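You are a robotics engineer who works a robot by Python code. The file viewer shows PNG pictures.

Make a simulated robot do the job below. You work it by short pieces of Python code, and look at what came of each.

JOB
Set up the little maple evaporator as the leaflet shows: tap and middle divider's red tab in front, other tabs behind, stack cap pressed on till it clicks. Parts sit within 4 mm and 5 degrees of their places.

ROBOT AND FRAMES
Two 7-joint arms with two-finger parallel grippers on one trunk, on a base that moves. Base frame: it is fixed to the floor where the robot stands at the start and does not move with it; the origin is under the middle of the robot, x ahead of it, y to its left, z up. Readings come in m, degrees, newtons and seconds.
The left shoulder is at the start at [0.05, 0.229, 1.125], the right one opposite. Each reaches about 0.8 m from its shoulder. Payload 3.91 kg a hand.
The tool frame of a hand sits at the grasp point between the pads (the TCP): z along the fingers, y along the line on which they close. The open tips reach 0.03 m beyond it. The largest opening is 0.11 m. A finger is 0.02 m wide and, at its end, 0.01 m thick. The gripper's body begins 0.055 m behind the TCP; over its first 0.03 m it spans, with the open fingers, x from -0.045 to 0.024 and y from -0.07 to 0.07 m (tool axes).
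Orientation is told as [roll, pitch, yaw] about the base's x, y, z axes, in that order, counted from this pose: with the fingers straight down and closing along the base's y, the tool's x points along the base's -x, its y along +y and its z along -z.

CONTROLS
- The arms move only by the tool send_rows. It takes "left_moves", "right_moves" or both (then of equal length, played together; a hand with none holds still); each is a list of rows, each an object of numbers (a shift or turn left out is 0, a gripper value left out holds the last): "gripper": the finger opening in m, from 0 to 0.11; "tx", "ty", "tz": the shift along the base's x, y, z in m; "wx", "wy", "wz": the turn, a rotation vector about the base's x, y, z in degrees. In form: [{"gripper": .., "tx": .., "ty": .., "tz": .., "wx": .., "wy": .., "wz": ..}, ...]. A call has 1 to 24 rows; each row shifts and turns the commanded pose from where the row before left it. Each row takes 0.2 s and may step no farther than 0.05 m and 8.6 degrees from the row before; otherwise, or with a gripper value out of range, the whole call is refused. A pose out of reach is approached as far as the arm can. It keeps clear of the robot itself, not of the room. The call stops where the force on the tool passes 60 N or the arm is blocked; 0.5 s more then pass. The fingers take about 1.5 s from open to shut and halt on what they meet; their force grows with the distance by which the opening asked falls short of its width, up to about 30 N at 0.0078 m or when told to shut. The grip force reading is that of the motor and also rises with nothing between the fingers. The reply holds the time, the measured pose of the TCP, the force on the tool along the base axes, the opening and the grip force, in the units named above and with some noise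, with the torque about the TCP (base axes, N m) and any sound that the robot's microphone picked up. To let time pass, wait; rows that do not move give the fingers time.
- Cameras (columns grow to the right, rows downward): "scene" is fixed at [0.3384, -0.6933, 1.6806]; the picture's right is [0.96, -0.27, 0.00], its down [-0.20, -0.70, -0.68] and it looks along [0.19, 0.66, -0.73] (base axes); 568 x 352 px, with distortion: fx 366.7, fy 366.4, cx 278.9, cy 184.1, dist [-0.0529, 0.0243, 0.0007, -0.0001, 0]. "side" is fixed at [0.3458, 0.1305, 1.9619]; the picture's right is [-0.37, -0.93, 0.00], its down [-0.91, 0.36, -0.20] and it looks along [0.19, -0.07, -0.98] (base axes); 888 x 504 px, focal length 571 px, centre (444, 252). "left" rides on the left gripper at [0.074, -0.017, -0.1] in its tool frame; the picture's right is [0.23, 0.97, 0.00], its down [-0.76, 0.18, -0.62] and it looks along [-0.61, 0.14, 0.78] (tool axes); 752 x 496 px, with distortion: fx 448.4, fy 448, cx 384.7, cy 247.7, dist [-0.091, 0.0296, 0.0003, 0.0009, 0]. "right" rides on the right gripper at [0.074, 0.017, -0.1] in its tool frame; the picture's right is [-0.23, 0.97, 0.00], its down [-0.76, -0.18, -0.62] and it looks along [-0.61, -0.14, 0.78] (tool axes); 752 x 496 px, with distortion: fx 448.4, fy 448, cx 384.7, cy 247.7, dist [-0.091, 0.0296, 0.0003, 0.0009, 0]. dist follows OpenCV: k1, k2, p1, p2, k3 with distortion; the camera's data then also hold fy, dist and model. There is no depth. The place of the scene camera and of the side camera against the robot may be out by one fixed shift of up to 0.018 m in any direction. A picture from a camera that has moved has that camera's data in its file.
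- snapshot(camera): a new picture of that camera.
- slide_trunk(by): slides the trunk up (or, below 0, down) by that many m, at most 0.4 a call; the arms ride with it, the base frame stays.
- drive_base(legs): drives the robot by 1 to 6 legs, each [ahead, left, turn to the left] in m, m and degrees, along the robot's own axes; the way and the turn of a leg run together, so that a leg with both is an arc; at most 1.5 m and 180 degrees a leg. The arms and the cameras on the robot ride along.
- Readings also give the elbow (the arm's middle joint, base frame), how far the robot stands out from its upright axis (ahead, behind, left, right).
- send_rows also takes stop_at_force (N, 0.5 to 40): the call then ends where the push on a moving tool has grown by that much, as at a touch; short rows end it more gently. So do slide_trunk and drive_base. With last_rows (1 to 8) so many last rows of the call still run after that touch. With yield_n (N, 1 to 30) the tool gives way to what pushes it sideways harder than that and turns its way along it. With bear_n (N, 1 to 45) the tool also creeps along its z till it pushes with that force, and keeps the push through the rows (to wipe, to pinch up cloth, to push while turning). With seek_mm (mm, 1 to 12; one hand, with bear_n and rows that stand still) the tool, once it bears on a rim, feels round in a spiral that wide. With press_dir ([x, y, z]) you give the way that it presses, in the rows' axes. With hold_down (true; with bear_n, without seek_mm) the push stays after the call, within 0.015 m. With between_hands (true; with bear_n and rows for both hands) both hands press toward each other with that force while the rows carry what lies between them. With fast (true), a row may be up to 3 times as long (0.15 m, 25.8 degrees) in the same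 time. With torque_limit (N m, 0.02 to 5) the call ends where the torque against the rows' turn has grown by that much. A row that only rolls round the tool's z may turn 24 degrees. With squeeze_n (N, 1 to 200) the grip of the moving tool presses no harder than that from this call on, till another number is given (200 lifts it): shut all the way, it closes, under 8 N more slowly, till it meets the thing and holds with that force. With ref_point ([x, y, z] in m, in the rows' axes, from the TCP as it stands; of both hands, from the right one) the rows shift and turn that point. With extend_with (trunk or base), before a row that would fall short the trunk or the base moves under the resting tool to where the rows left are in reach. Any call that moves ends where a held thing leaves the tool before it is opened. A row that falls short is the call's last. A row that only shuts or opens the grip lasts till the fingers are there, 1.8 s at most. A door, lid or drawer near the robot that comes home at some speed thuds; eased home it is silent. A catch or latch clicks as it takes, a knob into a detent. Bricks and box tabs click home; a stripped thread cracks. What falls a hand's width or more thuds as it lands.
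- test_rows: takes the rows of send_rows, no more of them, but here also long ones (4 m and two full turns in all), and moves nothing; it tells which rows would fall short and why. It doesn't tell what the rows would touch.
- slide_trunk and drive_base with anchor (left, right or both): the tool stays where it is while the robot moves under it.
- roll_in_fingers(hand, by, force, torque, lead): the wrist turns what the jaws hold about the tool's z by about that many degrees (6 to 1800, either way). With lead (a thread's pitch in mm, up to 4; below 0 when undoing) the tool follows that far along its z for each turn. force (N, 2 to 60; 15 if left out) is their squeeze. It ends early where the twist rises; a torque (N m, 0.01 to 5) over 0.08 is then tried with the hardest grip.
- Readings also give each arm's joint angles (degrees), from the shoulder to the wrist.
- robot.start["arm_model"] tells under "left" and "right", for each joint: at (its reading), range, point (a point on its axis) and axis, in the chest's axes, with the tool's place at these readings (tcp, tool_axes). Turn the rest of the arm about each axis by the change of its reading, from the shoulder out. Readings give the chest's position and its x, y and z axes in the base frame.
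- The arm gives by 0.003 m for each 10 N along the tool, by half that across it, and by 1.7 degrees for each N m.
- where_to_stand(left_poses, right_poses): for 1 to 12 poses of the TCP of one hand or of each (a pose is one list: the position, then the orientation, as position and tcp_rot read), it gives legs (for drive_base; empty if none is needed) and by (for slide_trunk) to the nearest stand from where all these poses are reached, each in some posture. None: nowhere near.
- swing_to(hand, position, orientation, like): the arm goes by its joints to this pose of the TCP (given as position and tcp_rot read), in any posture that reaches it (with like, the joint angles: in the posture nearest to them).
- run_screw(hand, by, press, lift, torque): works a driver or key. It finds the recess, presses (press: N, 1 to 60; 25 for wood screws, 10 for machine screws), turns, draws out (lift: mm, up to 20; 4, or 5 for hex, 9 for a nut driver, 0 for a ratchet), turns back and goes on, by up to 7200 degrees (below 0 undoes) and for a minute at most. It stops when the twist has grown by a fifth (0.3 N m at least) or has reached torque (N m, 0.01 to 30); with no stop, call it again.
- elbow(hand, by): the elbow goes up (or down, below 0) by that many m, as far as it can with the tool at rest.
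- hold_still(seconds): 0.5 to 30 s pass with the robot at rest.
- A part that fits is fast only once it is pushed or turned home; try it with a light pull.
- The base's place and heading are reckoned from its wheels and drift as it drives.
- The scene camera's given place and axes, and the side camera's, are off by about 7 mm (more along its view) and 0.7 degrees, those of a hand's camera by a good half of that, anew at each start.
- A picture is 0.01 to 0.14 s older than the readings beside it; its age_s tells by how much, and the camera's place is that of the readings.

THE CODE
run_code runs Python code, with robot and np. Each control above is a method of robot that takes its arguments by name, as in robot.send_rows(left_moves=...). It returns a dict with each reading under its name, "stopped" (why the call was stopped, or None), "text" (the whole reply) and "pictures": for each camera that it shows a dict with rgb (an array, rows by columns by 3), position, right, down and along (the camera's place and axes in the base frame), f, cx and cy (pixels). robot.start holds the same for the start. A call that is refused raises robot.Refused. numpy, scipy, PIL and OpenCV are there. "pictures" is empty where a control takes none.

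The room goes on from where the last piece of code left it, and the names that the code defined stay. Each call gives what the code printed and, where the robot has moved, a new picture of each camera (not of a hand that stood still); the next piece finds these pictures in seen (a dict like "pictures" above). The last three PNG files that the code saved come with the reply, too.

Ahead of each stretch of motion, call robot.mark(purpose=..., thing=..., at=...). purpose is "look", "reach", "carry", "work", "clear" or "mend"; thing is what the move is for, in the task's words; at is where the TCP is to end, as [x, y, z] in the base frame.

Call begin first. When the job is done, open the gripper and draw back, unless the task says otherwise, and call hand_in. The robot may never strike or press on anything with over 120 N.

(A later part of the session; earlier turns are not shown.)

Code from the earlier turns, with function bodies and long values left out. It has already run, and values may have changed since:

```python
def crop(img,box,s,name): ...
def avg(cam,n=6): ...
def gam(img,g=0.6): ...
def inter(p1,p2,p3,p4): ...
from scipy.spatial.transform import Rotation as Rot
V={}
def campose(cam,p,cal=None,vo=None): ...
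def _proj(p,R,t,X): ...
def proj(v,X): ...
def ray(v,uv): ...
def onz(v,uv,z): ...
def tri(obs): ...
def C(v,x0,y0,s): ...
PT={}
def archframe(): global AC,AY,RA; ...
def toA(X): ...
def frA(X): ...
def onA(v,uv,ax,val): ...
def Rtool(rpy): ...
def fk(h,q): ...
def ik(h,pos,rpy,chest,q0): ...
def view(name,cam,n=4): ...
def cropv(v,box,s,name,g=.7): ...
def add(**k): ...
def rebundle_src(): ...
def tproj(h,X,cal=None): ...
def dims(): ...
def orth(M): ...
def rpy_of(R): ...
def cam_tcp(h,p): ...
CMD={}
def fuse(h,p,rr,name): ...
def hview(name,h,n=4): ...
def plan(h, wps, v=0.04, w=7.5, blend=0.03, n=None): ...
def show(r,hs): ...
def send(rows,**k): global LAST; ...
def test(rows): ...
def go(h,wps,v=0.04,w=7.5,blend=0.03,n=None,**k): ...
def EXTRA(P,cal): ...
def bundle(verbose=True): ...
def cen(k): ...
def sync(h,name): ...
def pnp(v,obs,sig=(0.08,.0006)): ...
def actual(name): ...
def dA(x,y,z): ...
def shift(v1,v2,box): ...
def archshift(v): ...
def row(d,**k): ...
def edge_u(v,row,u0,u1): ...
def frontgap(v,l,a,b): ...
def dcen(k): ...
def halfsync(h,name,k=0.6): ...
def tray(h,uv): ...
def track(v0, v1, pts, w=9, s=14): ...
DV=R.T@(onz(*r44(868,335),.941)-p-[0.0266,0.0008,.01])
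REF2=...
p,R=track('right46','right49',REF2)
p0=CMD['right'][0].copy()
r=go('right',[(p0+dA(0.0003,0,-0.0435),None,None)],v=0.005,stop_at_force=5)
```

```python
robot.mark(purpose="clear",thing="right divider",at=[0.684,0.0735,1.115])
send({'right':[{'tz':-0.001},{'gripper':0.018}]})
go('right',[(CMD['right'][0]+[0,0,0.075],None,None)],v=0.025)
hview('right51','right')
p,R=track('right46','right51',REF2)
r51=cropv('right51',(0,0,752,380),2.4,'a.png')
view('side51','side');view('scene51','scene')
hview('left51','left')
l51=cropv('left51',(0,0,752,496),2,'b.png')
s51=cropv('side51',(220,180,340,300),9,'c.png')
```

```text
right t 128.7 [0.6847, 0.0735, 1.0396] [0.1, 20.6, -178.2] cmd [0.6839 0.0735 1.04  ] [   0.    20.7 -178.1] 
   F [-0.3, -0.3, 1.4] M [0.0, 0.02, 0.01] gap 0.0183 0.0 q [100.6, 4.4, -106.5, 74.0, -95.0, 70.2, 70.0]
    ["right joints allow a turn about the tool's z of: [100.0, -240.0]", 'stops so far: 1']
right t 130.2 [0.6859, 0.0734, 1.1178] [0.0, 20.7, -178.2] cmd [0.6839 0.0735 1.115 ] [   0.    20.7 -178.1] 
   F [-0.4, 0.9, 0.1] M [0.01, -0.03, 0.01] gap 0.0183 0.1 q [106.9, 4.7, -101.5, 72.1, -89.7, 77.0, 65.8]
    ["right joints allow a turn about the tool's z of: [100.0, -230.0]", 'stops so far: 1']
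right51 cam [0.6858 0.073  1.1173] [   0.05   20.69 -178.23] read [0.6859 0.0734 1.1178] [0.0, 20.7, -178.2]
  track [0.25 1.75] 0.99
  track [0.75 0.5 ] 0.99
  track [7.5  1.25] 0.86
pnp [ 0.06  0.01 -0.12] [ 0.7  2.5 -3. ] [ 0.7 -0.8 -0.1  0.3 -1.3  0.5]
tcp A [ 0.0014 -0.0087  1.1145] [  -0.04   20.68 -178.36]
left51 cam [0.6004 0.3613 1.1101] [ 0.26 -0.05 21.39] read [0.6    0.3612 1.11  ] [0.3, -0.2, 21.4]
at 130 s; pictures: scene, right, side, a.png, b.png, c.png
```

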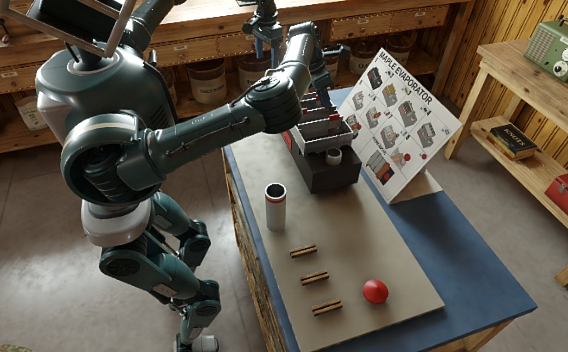

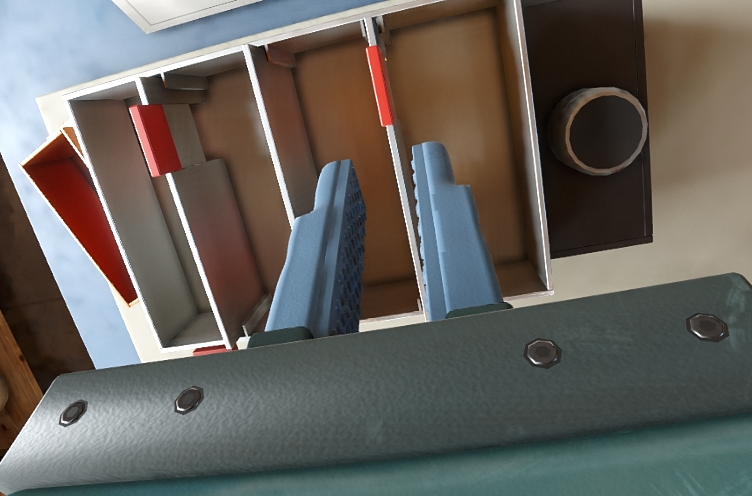

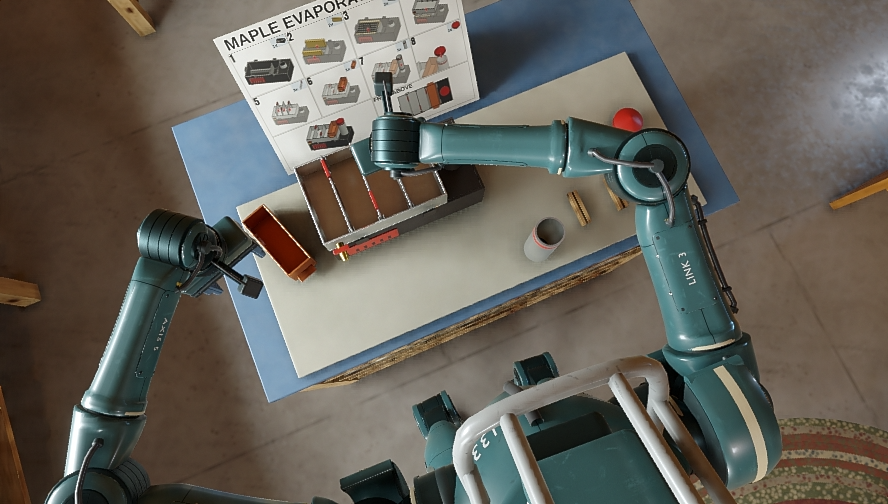

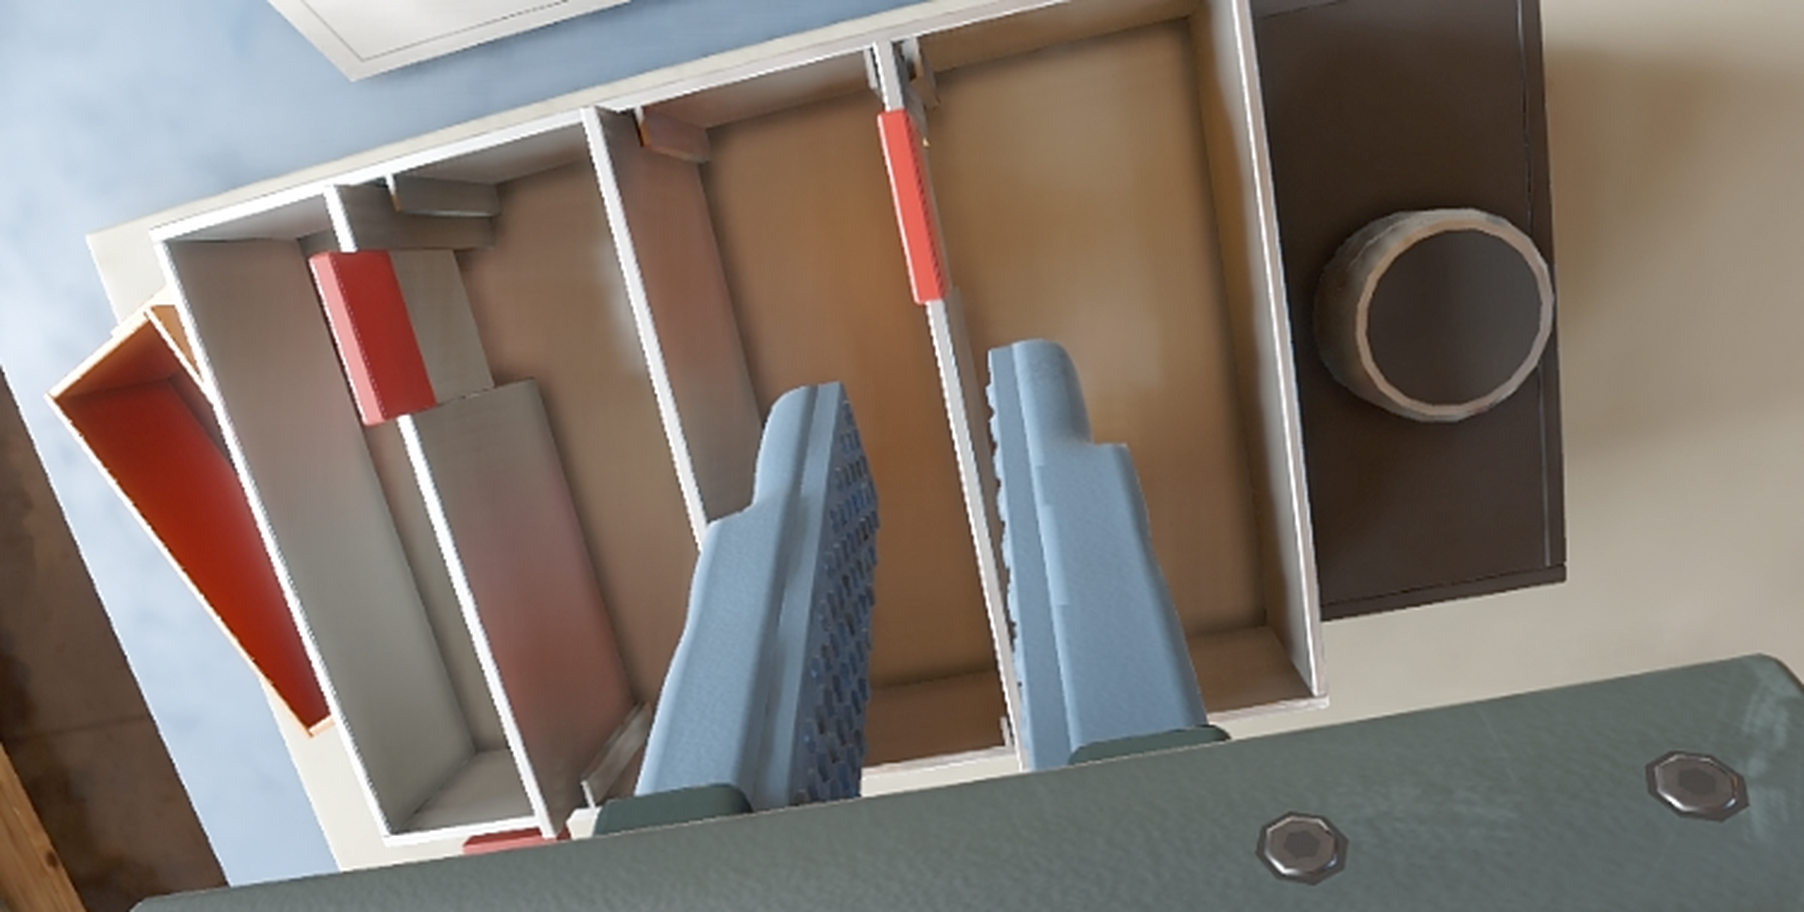

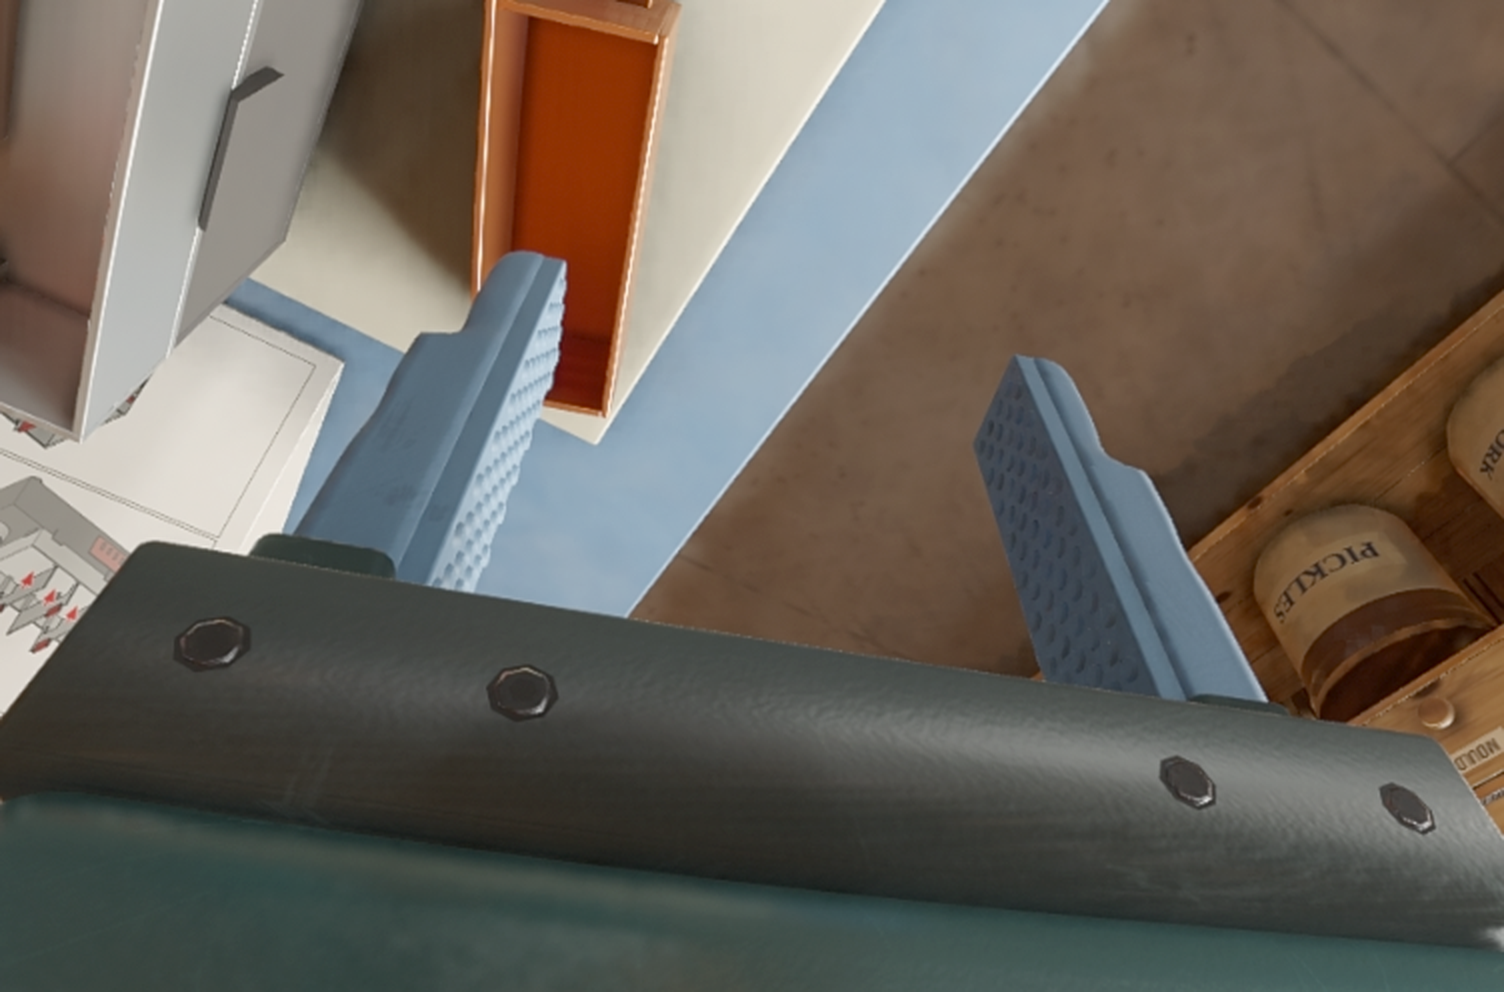

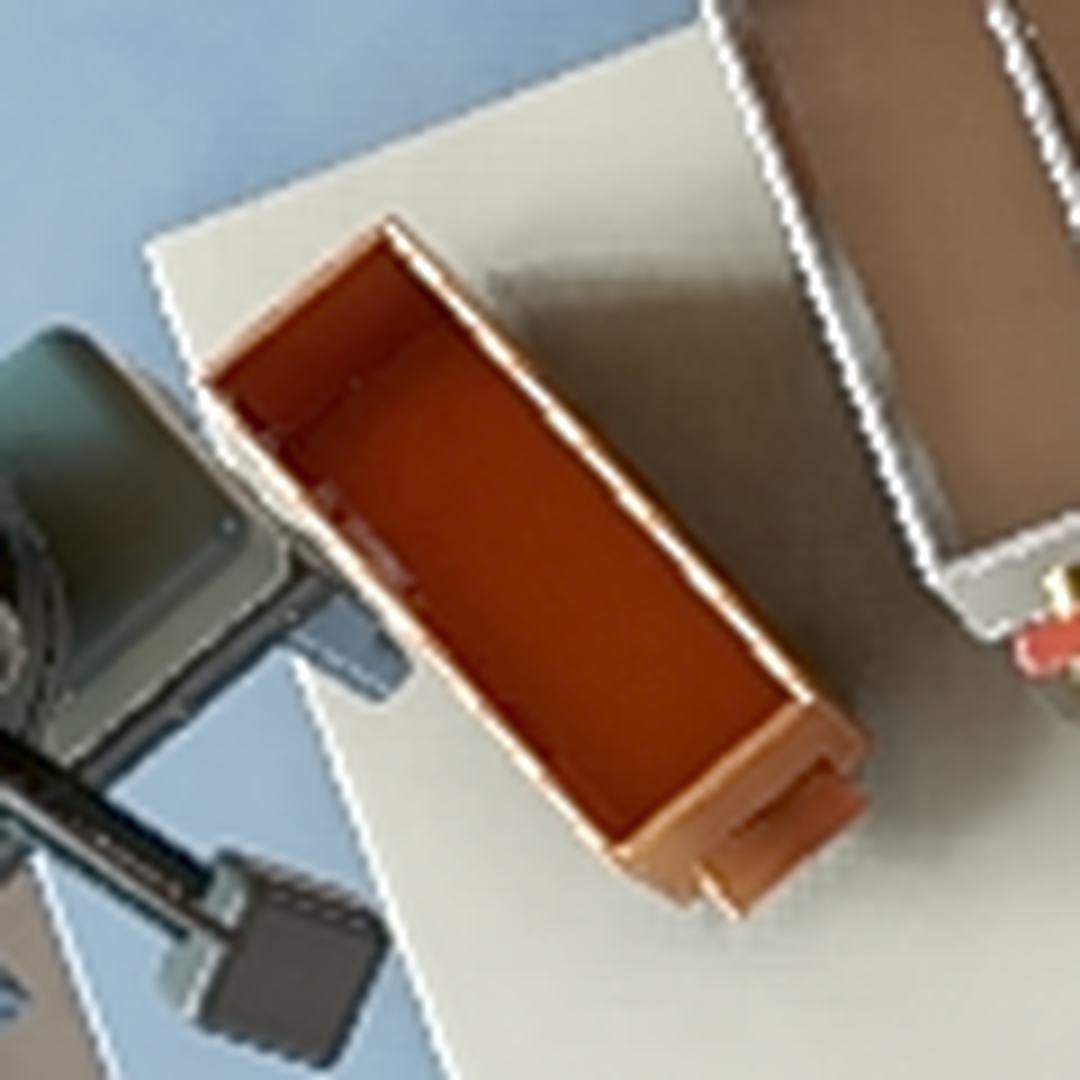

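```python
print(list(V.keys()))
print({k:PT[k] for k in PT if k[0]=='h'})
for k in PT:
    if k[0]=='h': print(k,(proj('side51',PT[k])-[220,180])*9,proj('left51',PT[k])*2,proj('right51',PT[k])*2.4)
sv=[k for k in V if k.startswith('side')]
cropv(sv[0],(205,0,495,180),6,'a.png',1)
```

```text
['side0', 'scene0', 'left0', 'right0', 'left1', 'right1', 'side1', 'left2', 'left3', 'left4', 'left5', 'side5', 'scene5', 'left6', 'side6', 'scene6', 'left7', 'side7', 'scene7', 'left8', 'side8', 'scene8', 'left9', 'side9', 'left10', 'left11', 'side11', 'scene11', 'left12', 'side12', 'left13', 'left14', 'side14', 'scene14', 'left15', 'side15', 'right15', 'scene15', 'left16', 'left17', 'left18', 'side18', 'scene18', 'left19', 'side19', 'left20', 'side20', 'left21', 'right21', 'side21', 'scene21', 'right22', 'side22', 'right23', 'right24', 'side24', 'scene24', 'right25', 'side25', 'scene25', 'right26', 'side26', 'scene26', 'left26', 'right27', 'side27', 'scene27', 'left27', 'right28', 'side28', 'scene28', 'left28', 'right29', 'side29', 'scene29', 'left29', 'right30', 'right31', 'right32', 'right33', 'side33', 'scene33', 'right34', 'right35', 'right36', 'side36', 'scene36', 'right37', 'right38', 'right39', 'side39', 'scene39', 'right40', 'right41', 'right42', 'right43', 'side43', 'scene43', 'right44', 'right45', 'right46', 'side46', 'scene46', 'right47', 'right48', 'right49', 'side49', 'scene49', 'right50', 'right51', 'side51', 'scene51', 'left51']
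{'hFL': array([0.6021, 0.323 , 0.9248]), 'hFR': array([0.6204, 0.2734, 0.925 ]), 'hBL': array([0.7321, 0.3726, 0.925 ]), 'hBR': array([0.7511, 0.324 , 0.9251])}
hFL [[618.4888 870.0099]] [[664.1855  37.0469]] [[310.6401 742.5554]]
hFR [[820.5761 699.6833]] [[484.6451  -6.661 ]] [[420.4394 675.7383]]
hBL [[193.6855 380.3951]] [[603.8325 417.8255]] [[ 44.4358 397.3218]]
hBR [[389.1452 215.6378]] [[467.1603 392.9801]] [[148.3401 307.943 ]]
at 130 s; pictures: a.png
```

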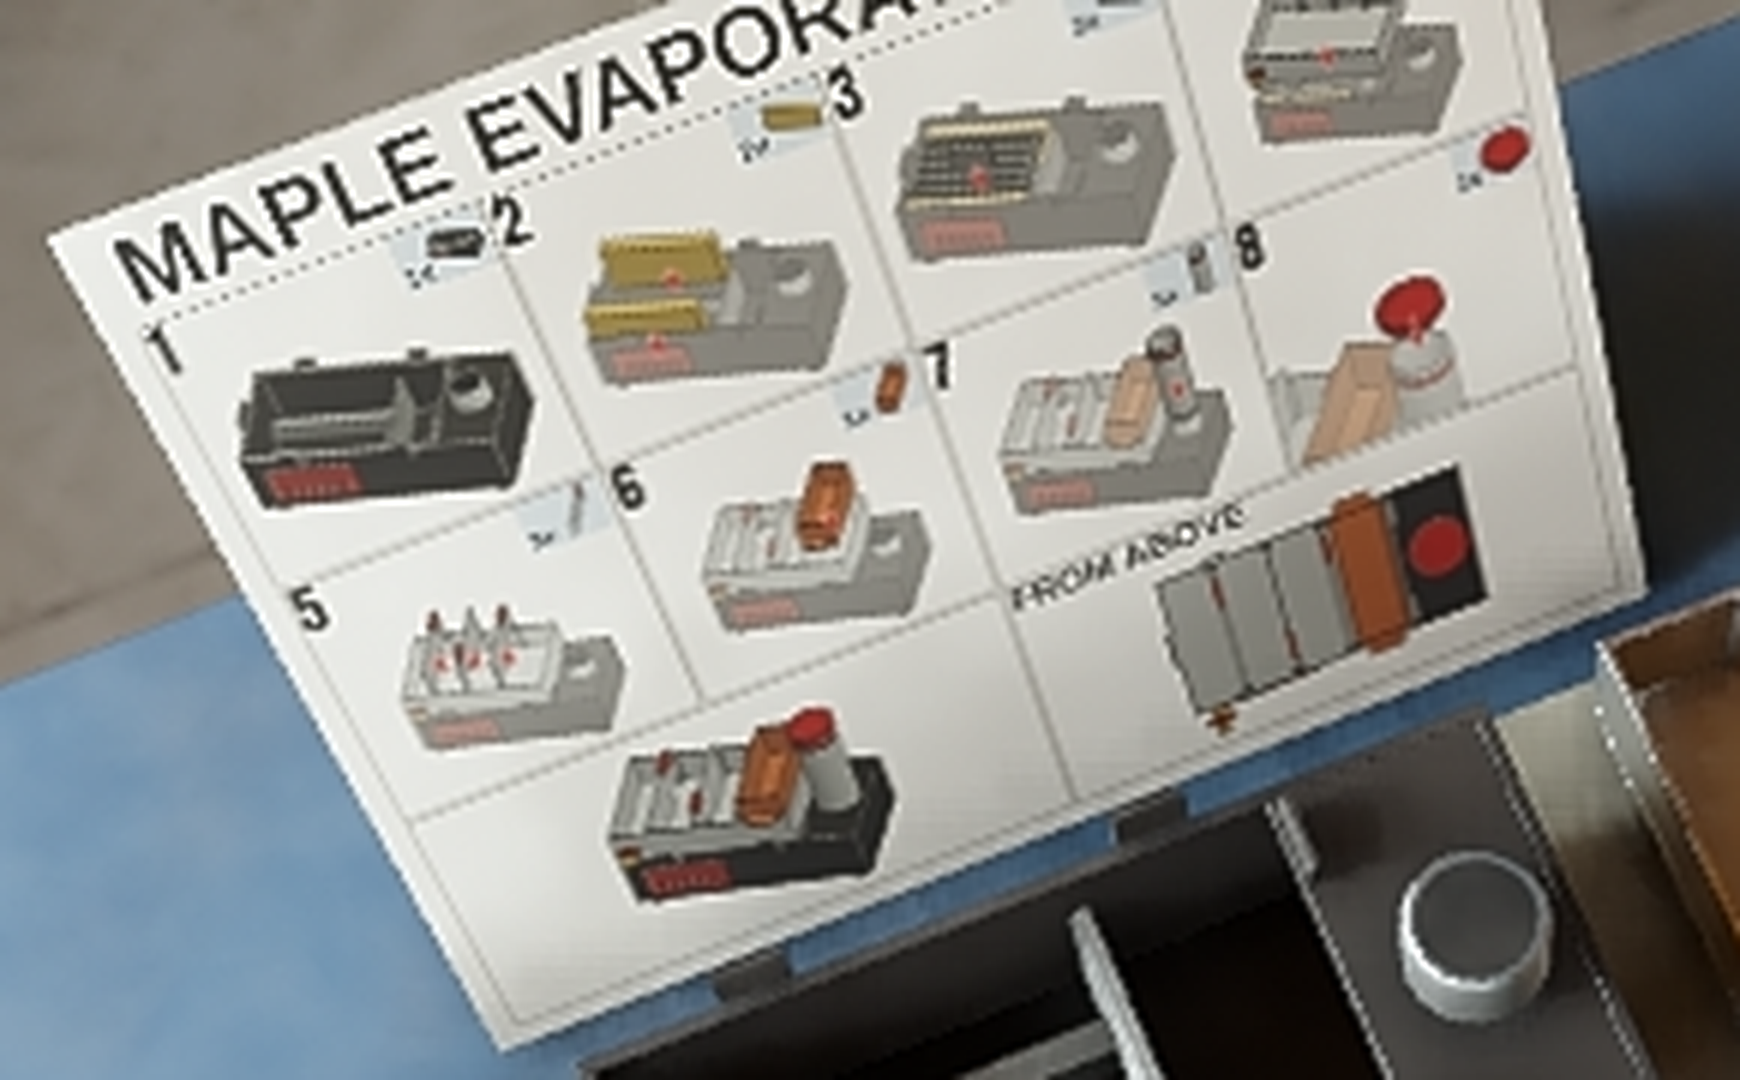

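```python
rr=plan('right',[([0.491,-0.132,1.085],[0,10,-178],0.08)])
print(len(rr),test({'right':rr})['text'])
hc=cen('h');d=(PT['hBL']+PT['hBR']-PT['hFL']-PT['hFR']);hy=np.degrees(np.arctan2(d[1],d[0]));print(hc,hy)
ll=plan('left',[([hc[0],hc[1],1.01],[0,0,hy],0.075),([hc[0],hc[1],0.941],None,None)],v=0.03)
print(len(ll),test({'left':ll})['text'])
print(robot.where_to_stand(left_poses=[[0.687,0.04,1.072,0,0,1.6],[0.687,0.04,1.14,0,0,1.6]],right_poses=[[0.491,-0.132,0.995,0,10,-178],[0.491,-0.132,1.14,0,10,-178],[0.688,-0.03,1.14,0,10,-178],[0.688,-0.03,1.09,0,10,-178]]))
```

```text
10 every row is in reach
[0.6764 0.3232 0.925 ] 21.03980992946412
9 every row is in reach
{'stopped': None, 'text': 'legs: None\nby: None', 'legs': None, 'by': None, 'pictures': {}}
at 130 s; pictures: scene, side
```

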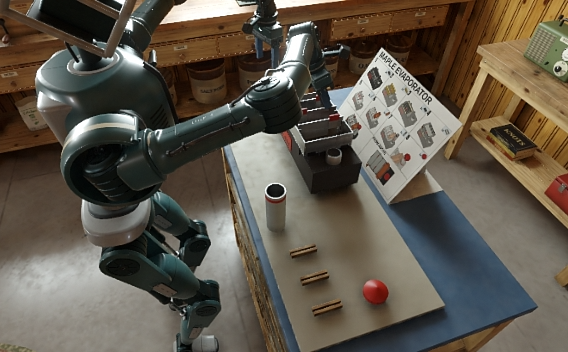

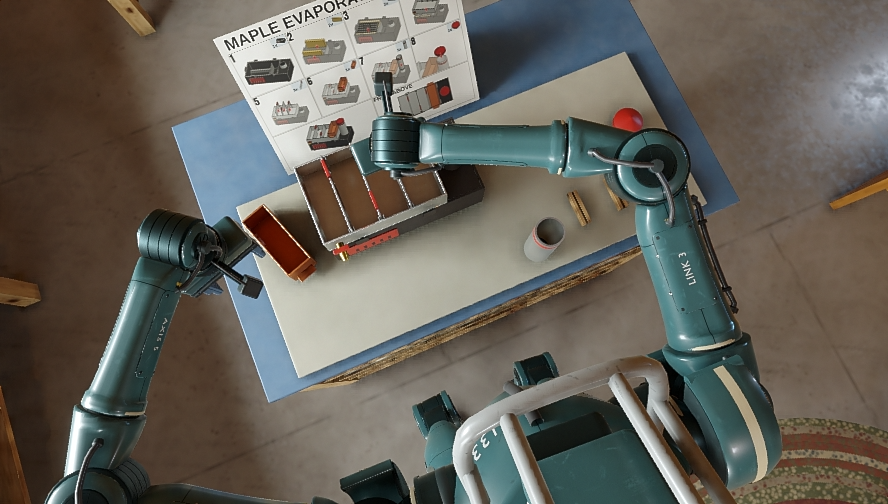

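```python
def longrows(h,poses):
    p,R=CMD[h][0],CMD[h][1];out=[]
    for q,o in poses:
        q=p if q is None else np.array(q);Rn=R if o is None else Rtool(o);wv=np.degrees(Rot.from_matrix(Rn@R.T).as_rotvec())
        out.append(dict(zip(['tx','ty','tz','wx','wy','wz'],map(float,np.r_[q-p,wv]))));p,R=q,Rn
    return out
N=(None,None)
print(test({'right':longrows('right',[([0.491,-0.132,1.085],[0,10,-178]),([0.491,-0.132,0.995],None),([0.491,-0.132,1.14],None),([0.688,-0.03,1.14],None),([0.688,-0.03,1.09],None)])})['text'])
print(test({'right':longrows('right',[([0.491,-0.132,1.085],[0,10,-178]),N,N,N]),'left':longrows('left',[([hc[0],hc[1],0.941],[0,0,21]),([hc[0],hc[1],1.14],None),([0.687,0.04,1.14],[0,0,1.6]),([0.687,0.04,1.072],None)])})['text'])
```

```text
every row is in reach
every row is in reach
at 130 s; pictures: scene, side
```

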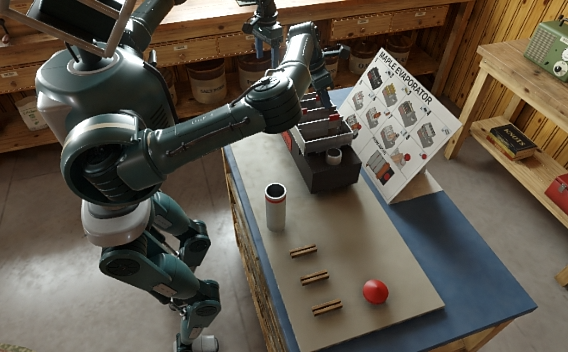

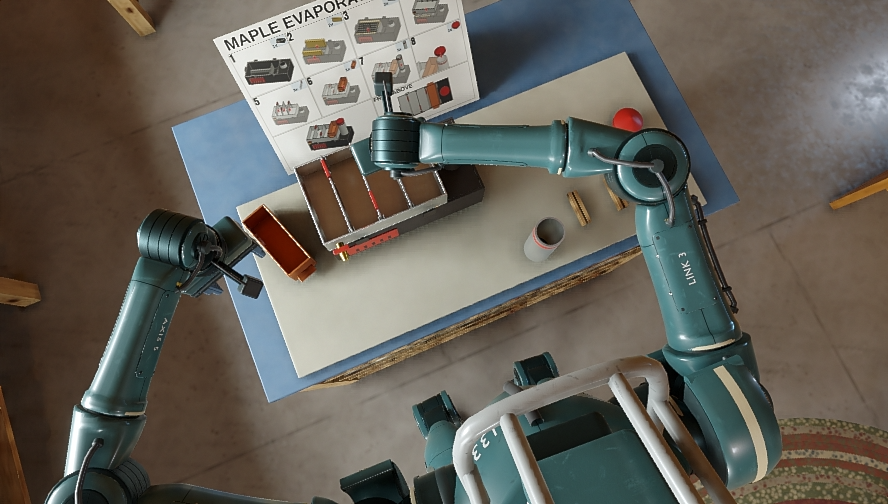

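```python
robot.mark(purpose="reach",thing="stack",at=[0.491,-0.132,1.085])
sync('right','right51') if False else None
CMD['right'][0]=CMD['right'][0]+[0.0015,0,0.0005]
go('right',[([0.491,-0.132,1.085],[0,10,-178],0.08)])
hview('right52','right')
view('side52','side');view('scene52','scene')
robot.mark(purpose="reach",thing="preheater",at=[float(hc[0]),float(hc[1]),0.941])
CMD['left'][0]=CMD['left'][0]+[0,0.0008,0];CMD['left'][1]=Rtool([0.2,-0.1,21.3])
go('left',[([hc[0],hc[1],1.01],[0,0,hy],0.075),([hc[0],hc[1],0.941],None,None)],v=0.03)
hview('left52','left')
l52=cropv('left52',(0,0,752,380),2.4,'a.png')
r52=cropv('right52',(0,0,752,380),2.4,'b.png')
s52=cropv('side52',(280,100,500,270),7,'c.png')
for k in PT:
    if k[0]=='h': print(k,proj('left52',PT[k])*2.4)
```

```text
right t 132.8 [0.4906, -0.1311, 1.0849] [-0.1, 9.8, -178.0] cmd [ 0.491 -0.132  1.085] [   0.   10. -178.] 
   F [0.2, -0.3, -0.4] M [0.03, 0.03, -0.02] gap 0.0803 0.0 q [114.2, 51.8, -105.7, 130.6, -85.9, 80.5, 75.1]
    ["right joints allow a turn about the tool's z of: [90.0, -240.0]", 'stops so far: 1']
right52 cam [ 0.4921 -0.1311  1.0843] [  -0.1     9.92 -177.93] read [ 0.4906 -0.1311  1.0849] [-0.1, 9.8, -178.0]
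left t 135.1 [0.6766, 0.3214, 0.941] [0.3, -0.2, 21.4] cmd [0.6764 0.3232 0.941 ] [ 0.    0.   21.04] 
   F [-0.2, -0.3, 0.1] M [0.01, 0.02, -0.01] gap 0.0739 0.0 q [91.4, 40.6, -110.0, 74.5, -83.9, 71.9, -125.8]
    ["left joints allow a turn about the tool's z of: [40.0, -300.0]", 'stops so far: 1']
left52 cam [0.6773 0.322  0.9422] [ 0.22 -0.23 21.32] read [0.6766 0.3214 0.941 ] [0.3, -0.2, 21.4]
hFL [[1387.2575  -35.8191]]
hFR [[ 862.2348 -198.4821]]
hBL [[1000.0554  843.6586]]
hBR [[699.2646 800.0273]]
at 135 s; pictures: scene, right, left, side, a.png, b.png, c.png
```

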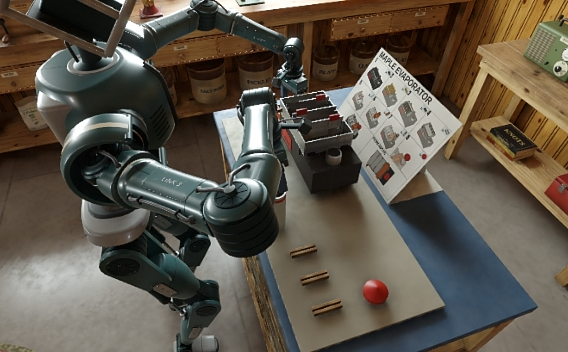

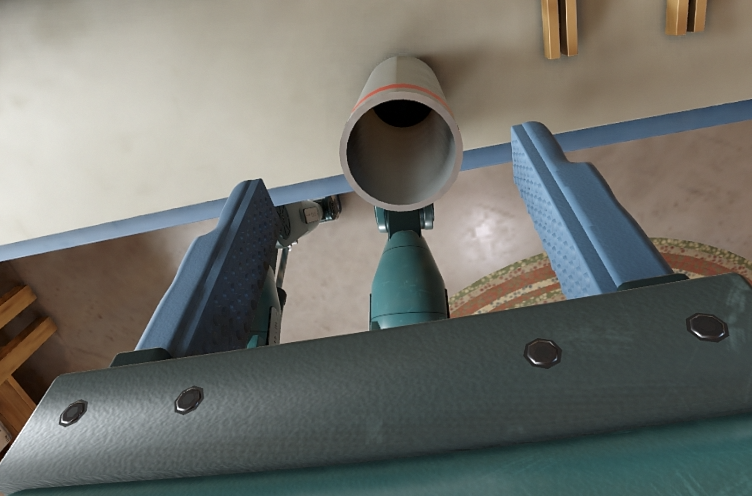

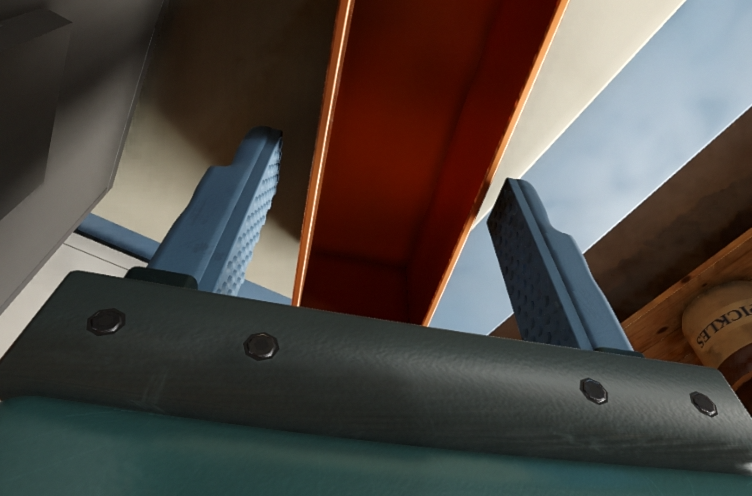

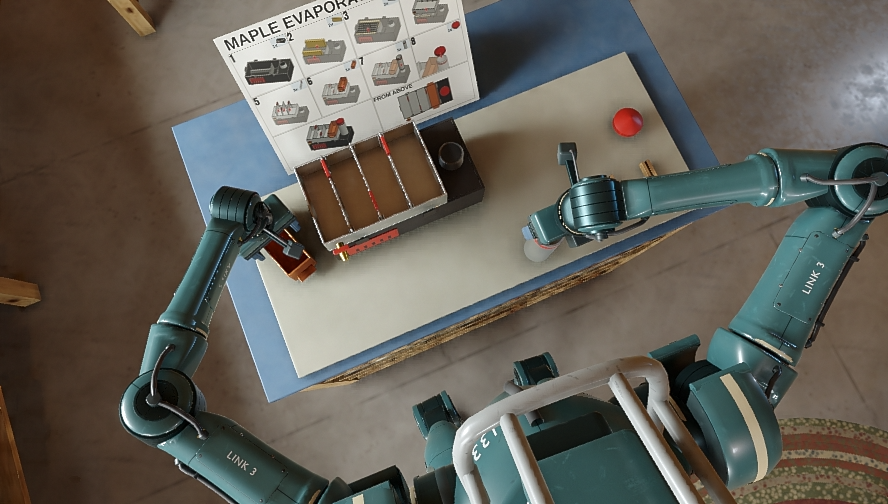

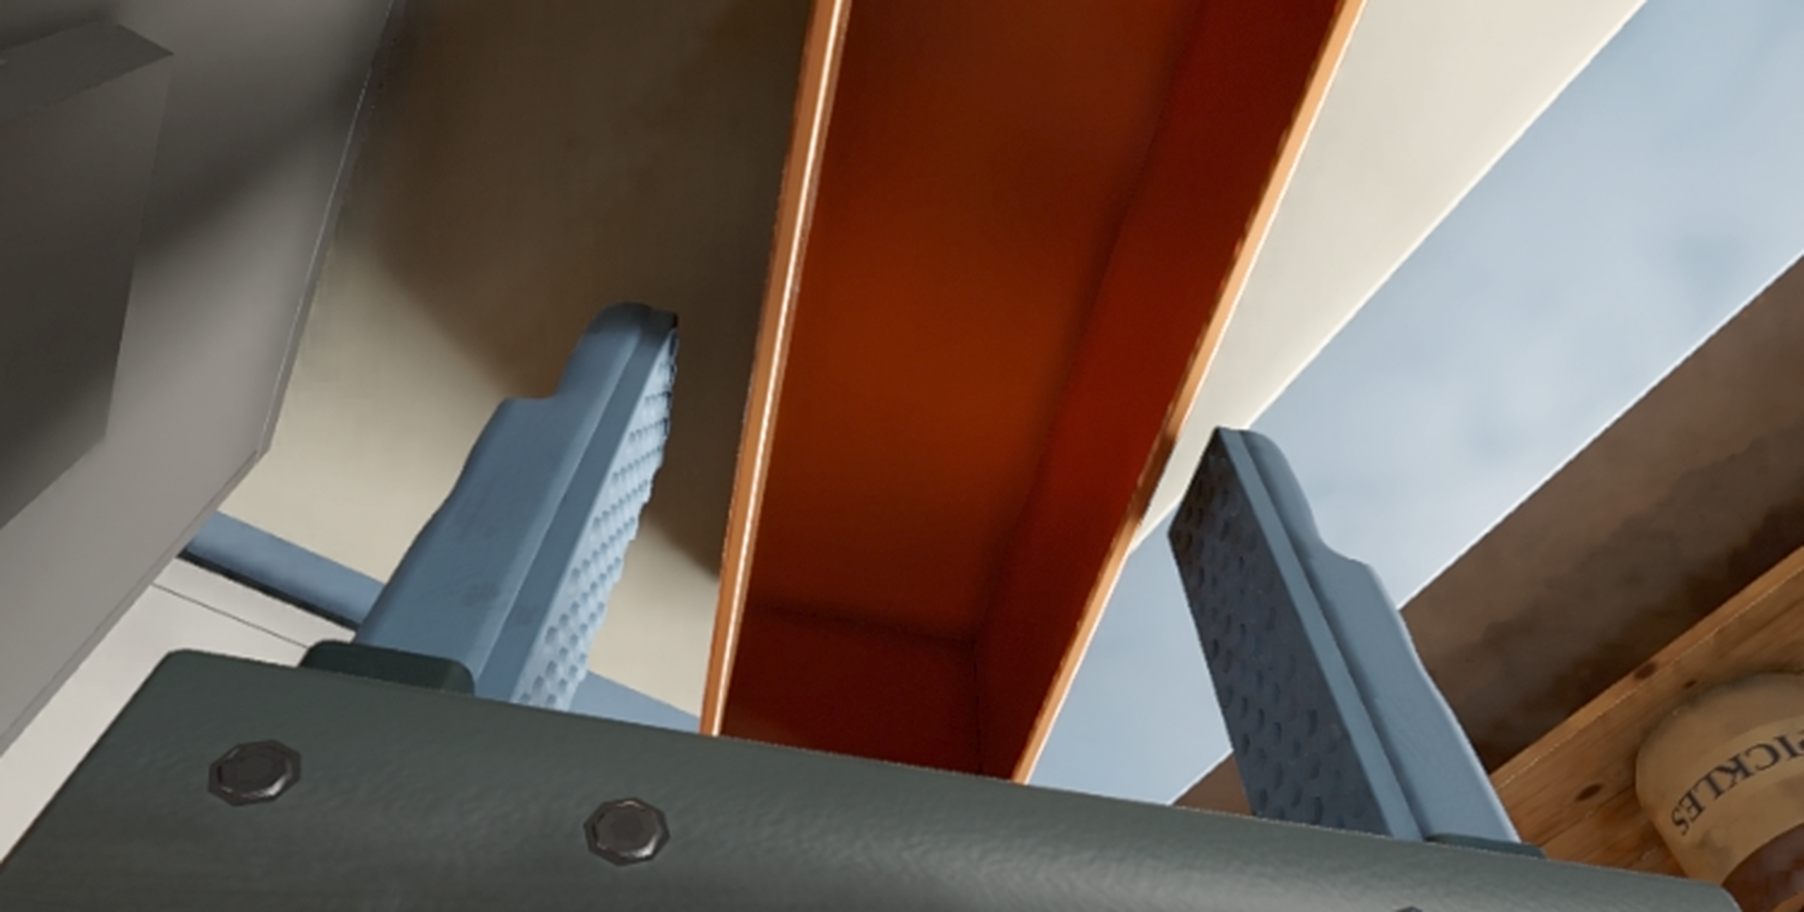

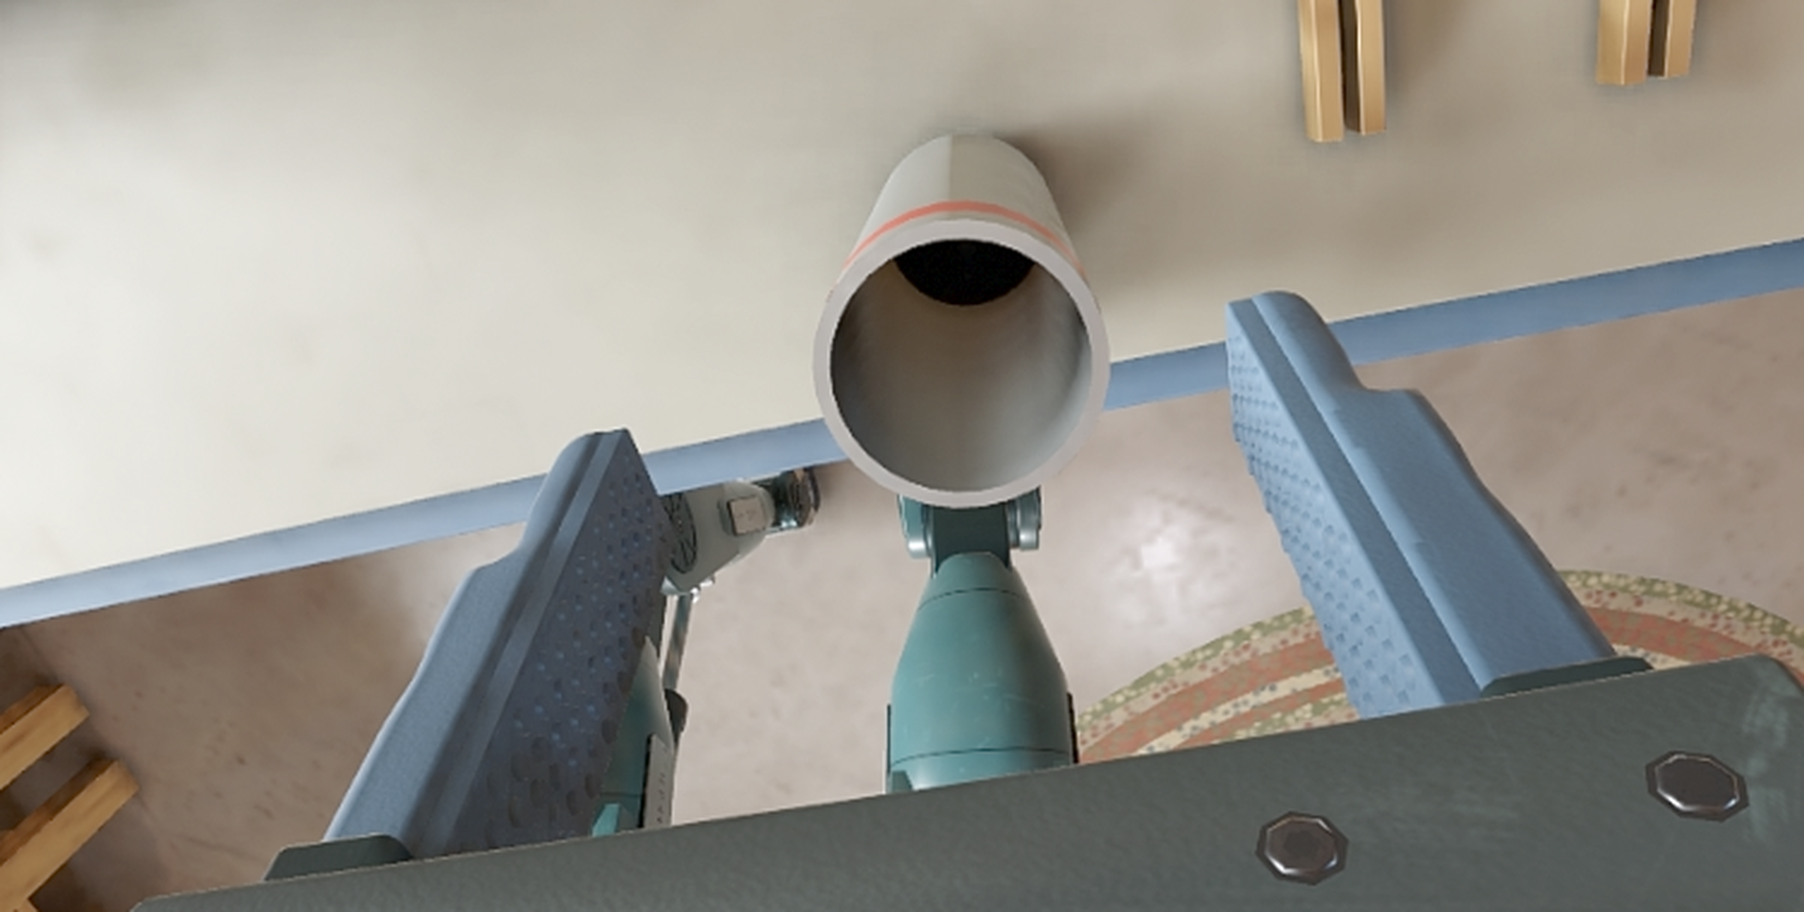

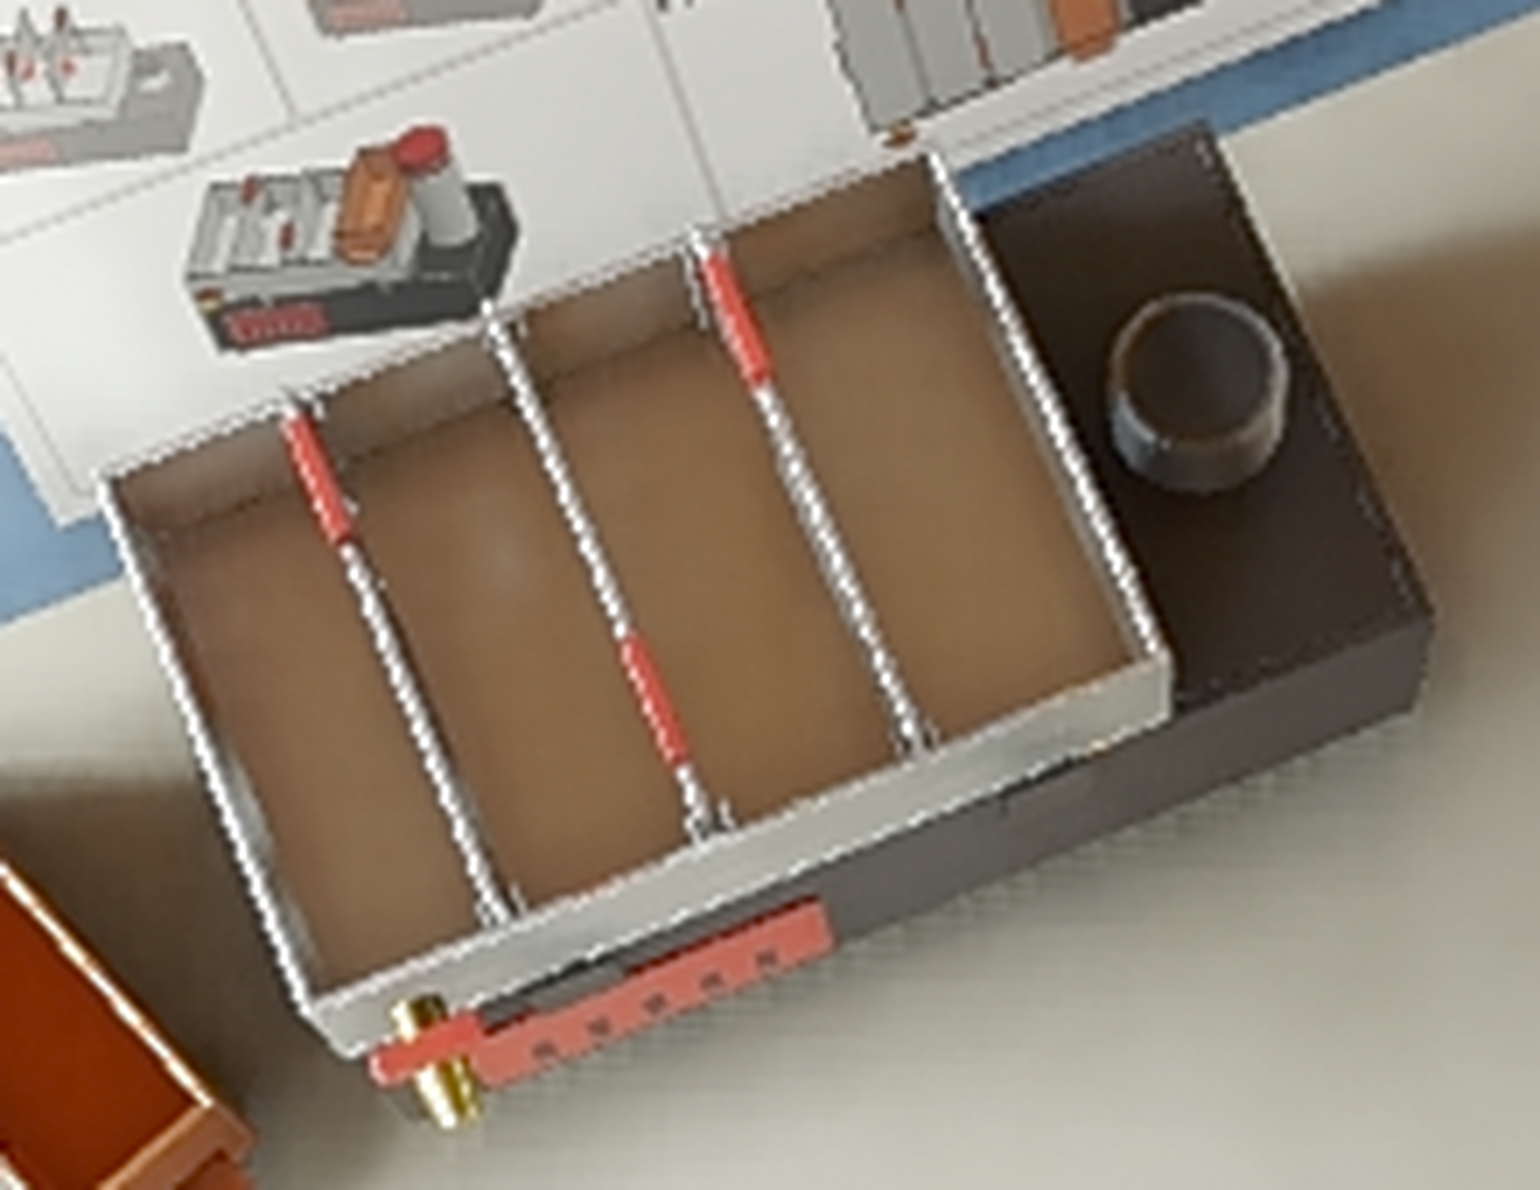

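```python
send({'left':[{'gripper':0.0}]})
hview('left53','left')
view('side53','side')
l53=cropv('left53',(0,0,752,380),2.4,'a.png',.6)
s53=cropv('side53',(220,180,340,300),9,'c.png')
```

```text
left t 136.2 [0.6768, 0.3215, 0.9412] [-0.2, -0.2, 21.0] cmd [0.6764 0.3232 0.941 ] [ 0.    0.   21.04] 
   F [-0.1, -0.8, 0.3] M [0.05, 0.12, -0.08] gap 0.0536 29.6 q [91.3, 40.7, -109.9, 74.5, -83.9, 71.8, -126.1]
    ['left_mean force: [0.09, 0.08, 0.31]', 'right_mean force: [0.16, 0.07, -0.13]', "left joints allow a turn about the tool's z of: [40.0, -300.0]", 'stops so far: 1']
left53 cam [0.6774 0.3217 0.9424] [-0.09 -0.1  21.02] read [0.6768 0.3215 0.9412] [-0.2, -0.2, 21.0]
at 136 s; pictures: scene, left, side, a.png, c.png
```

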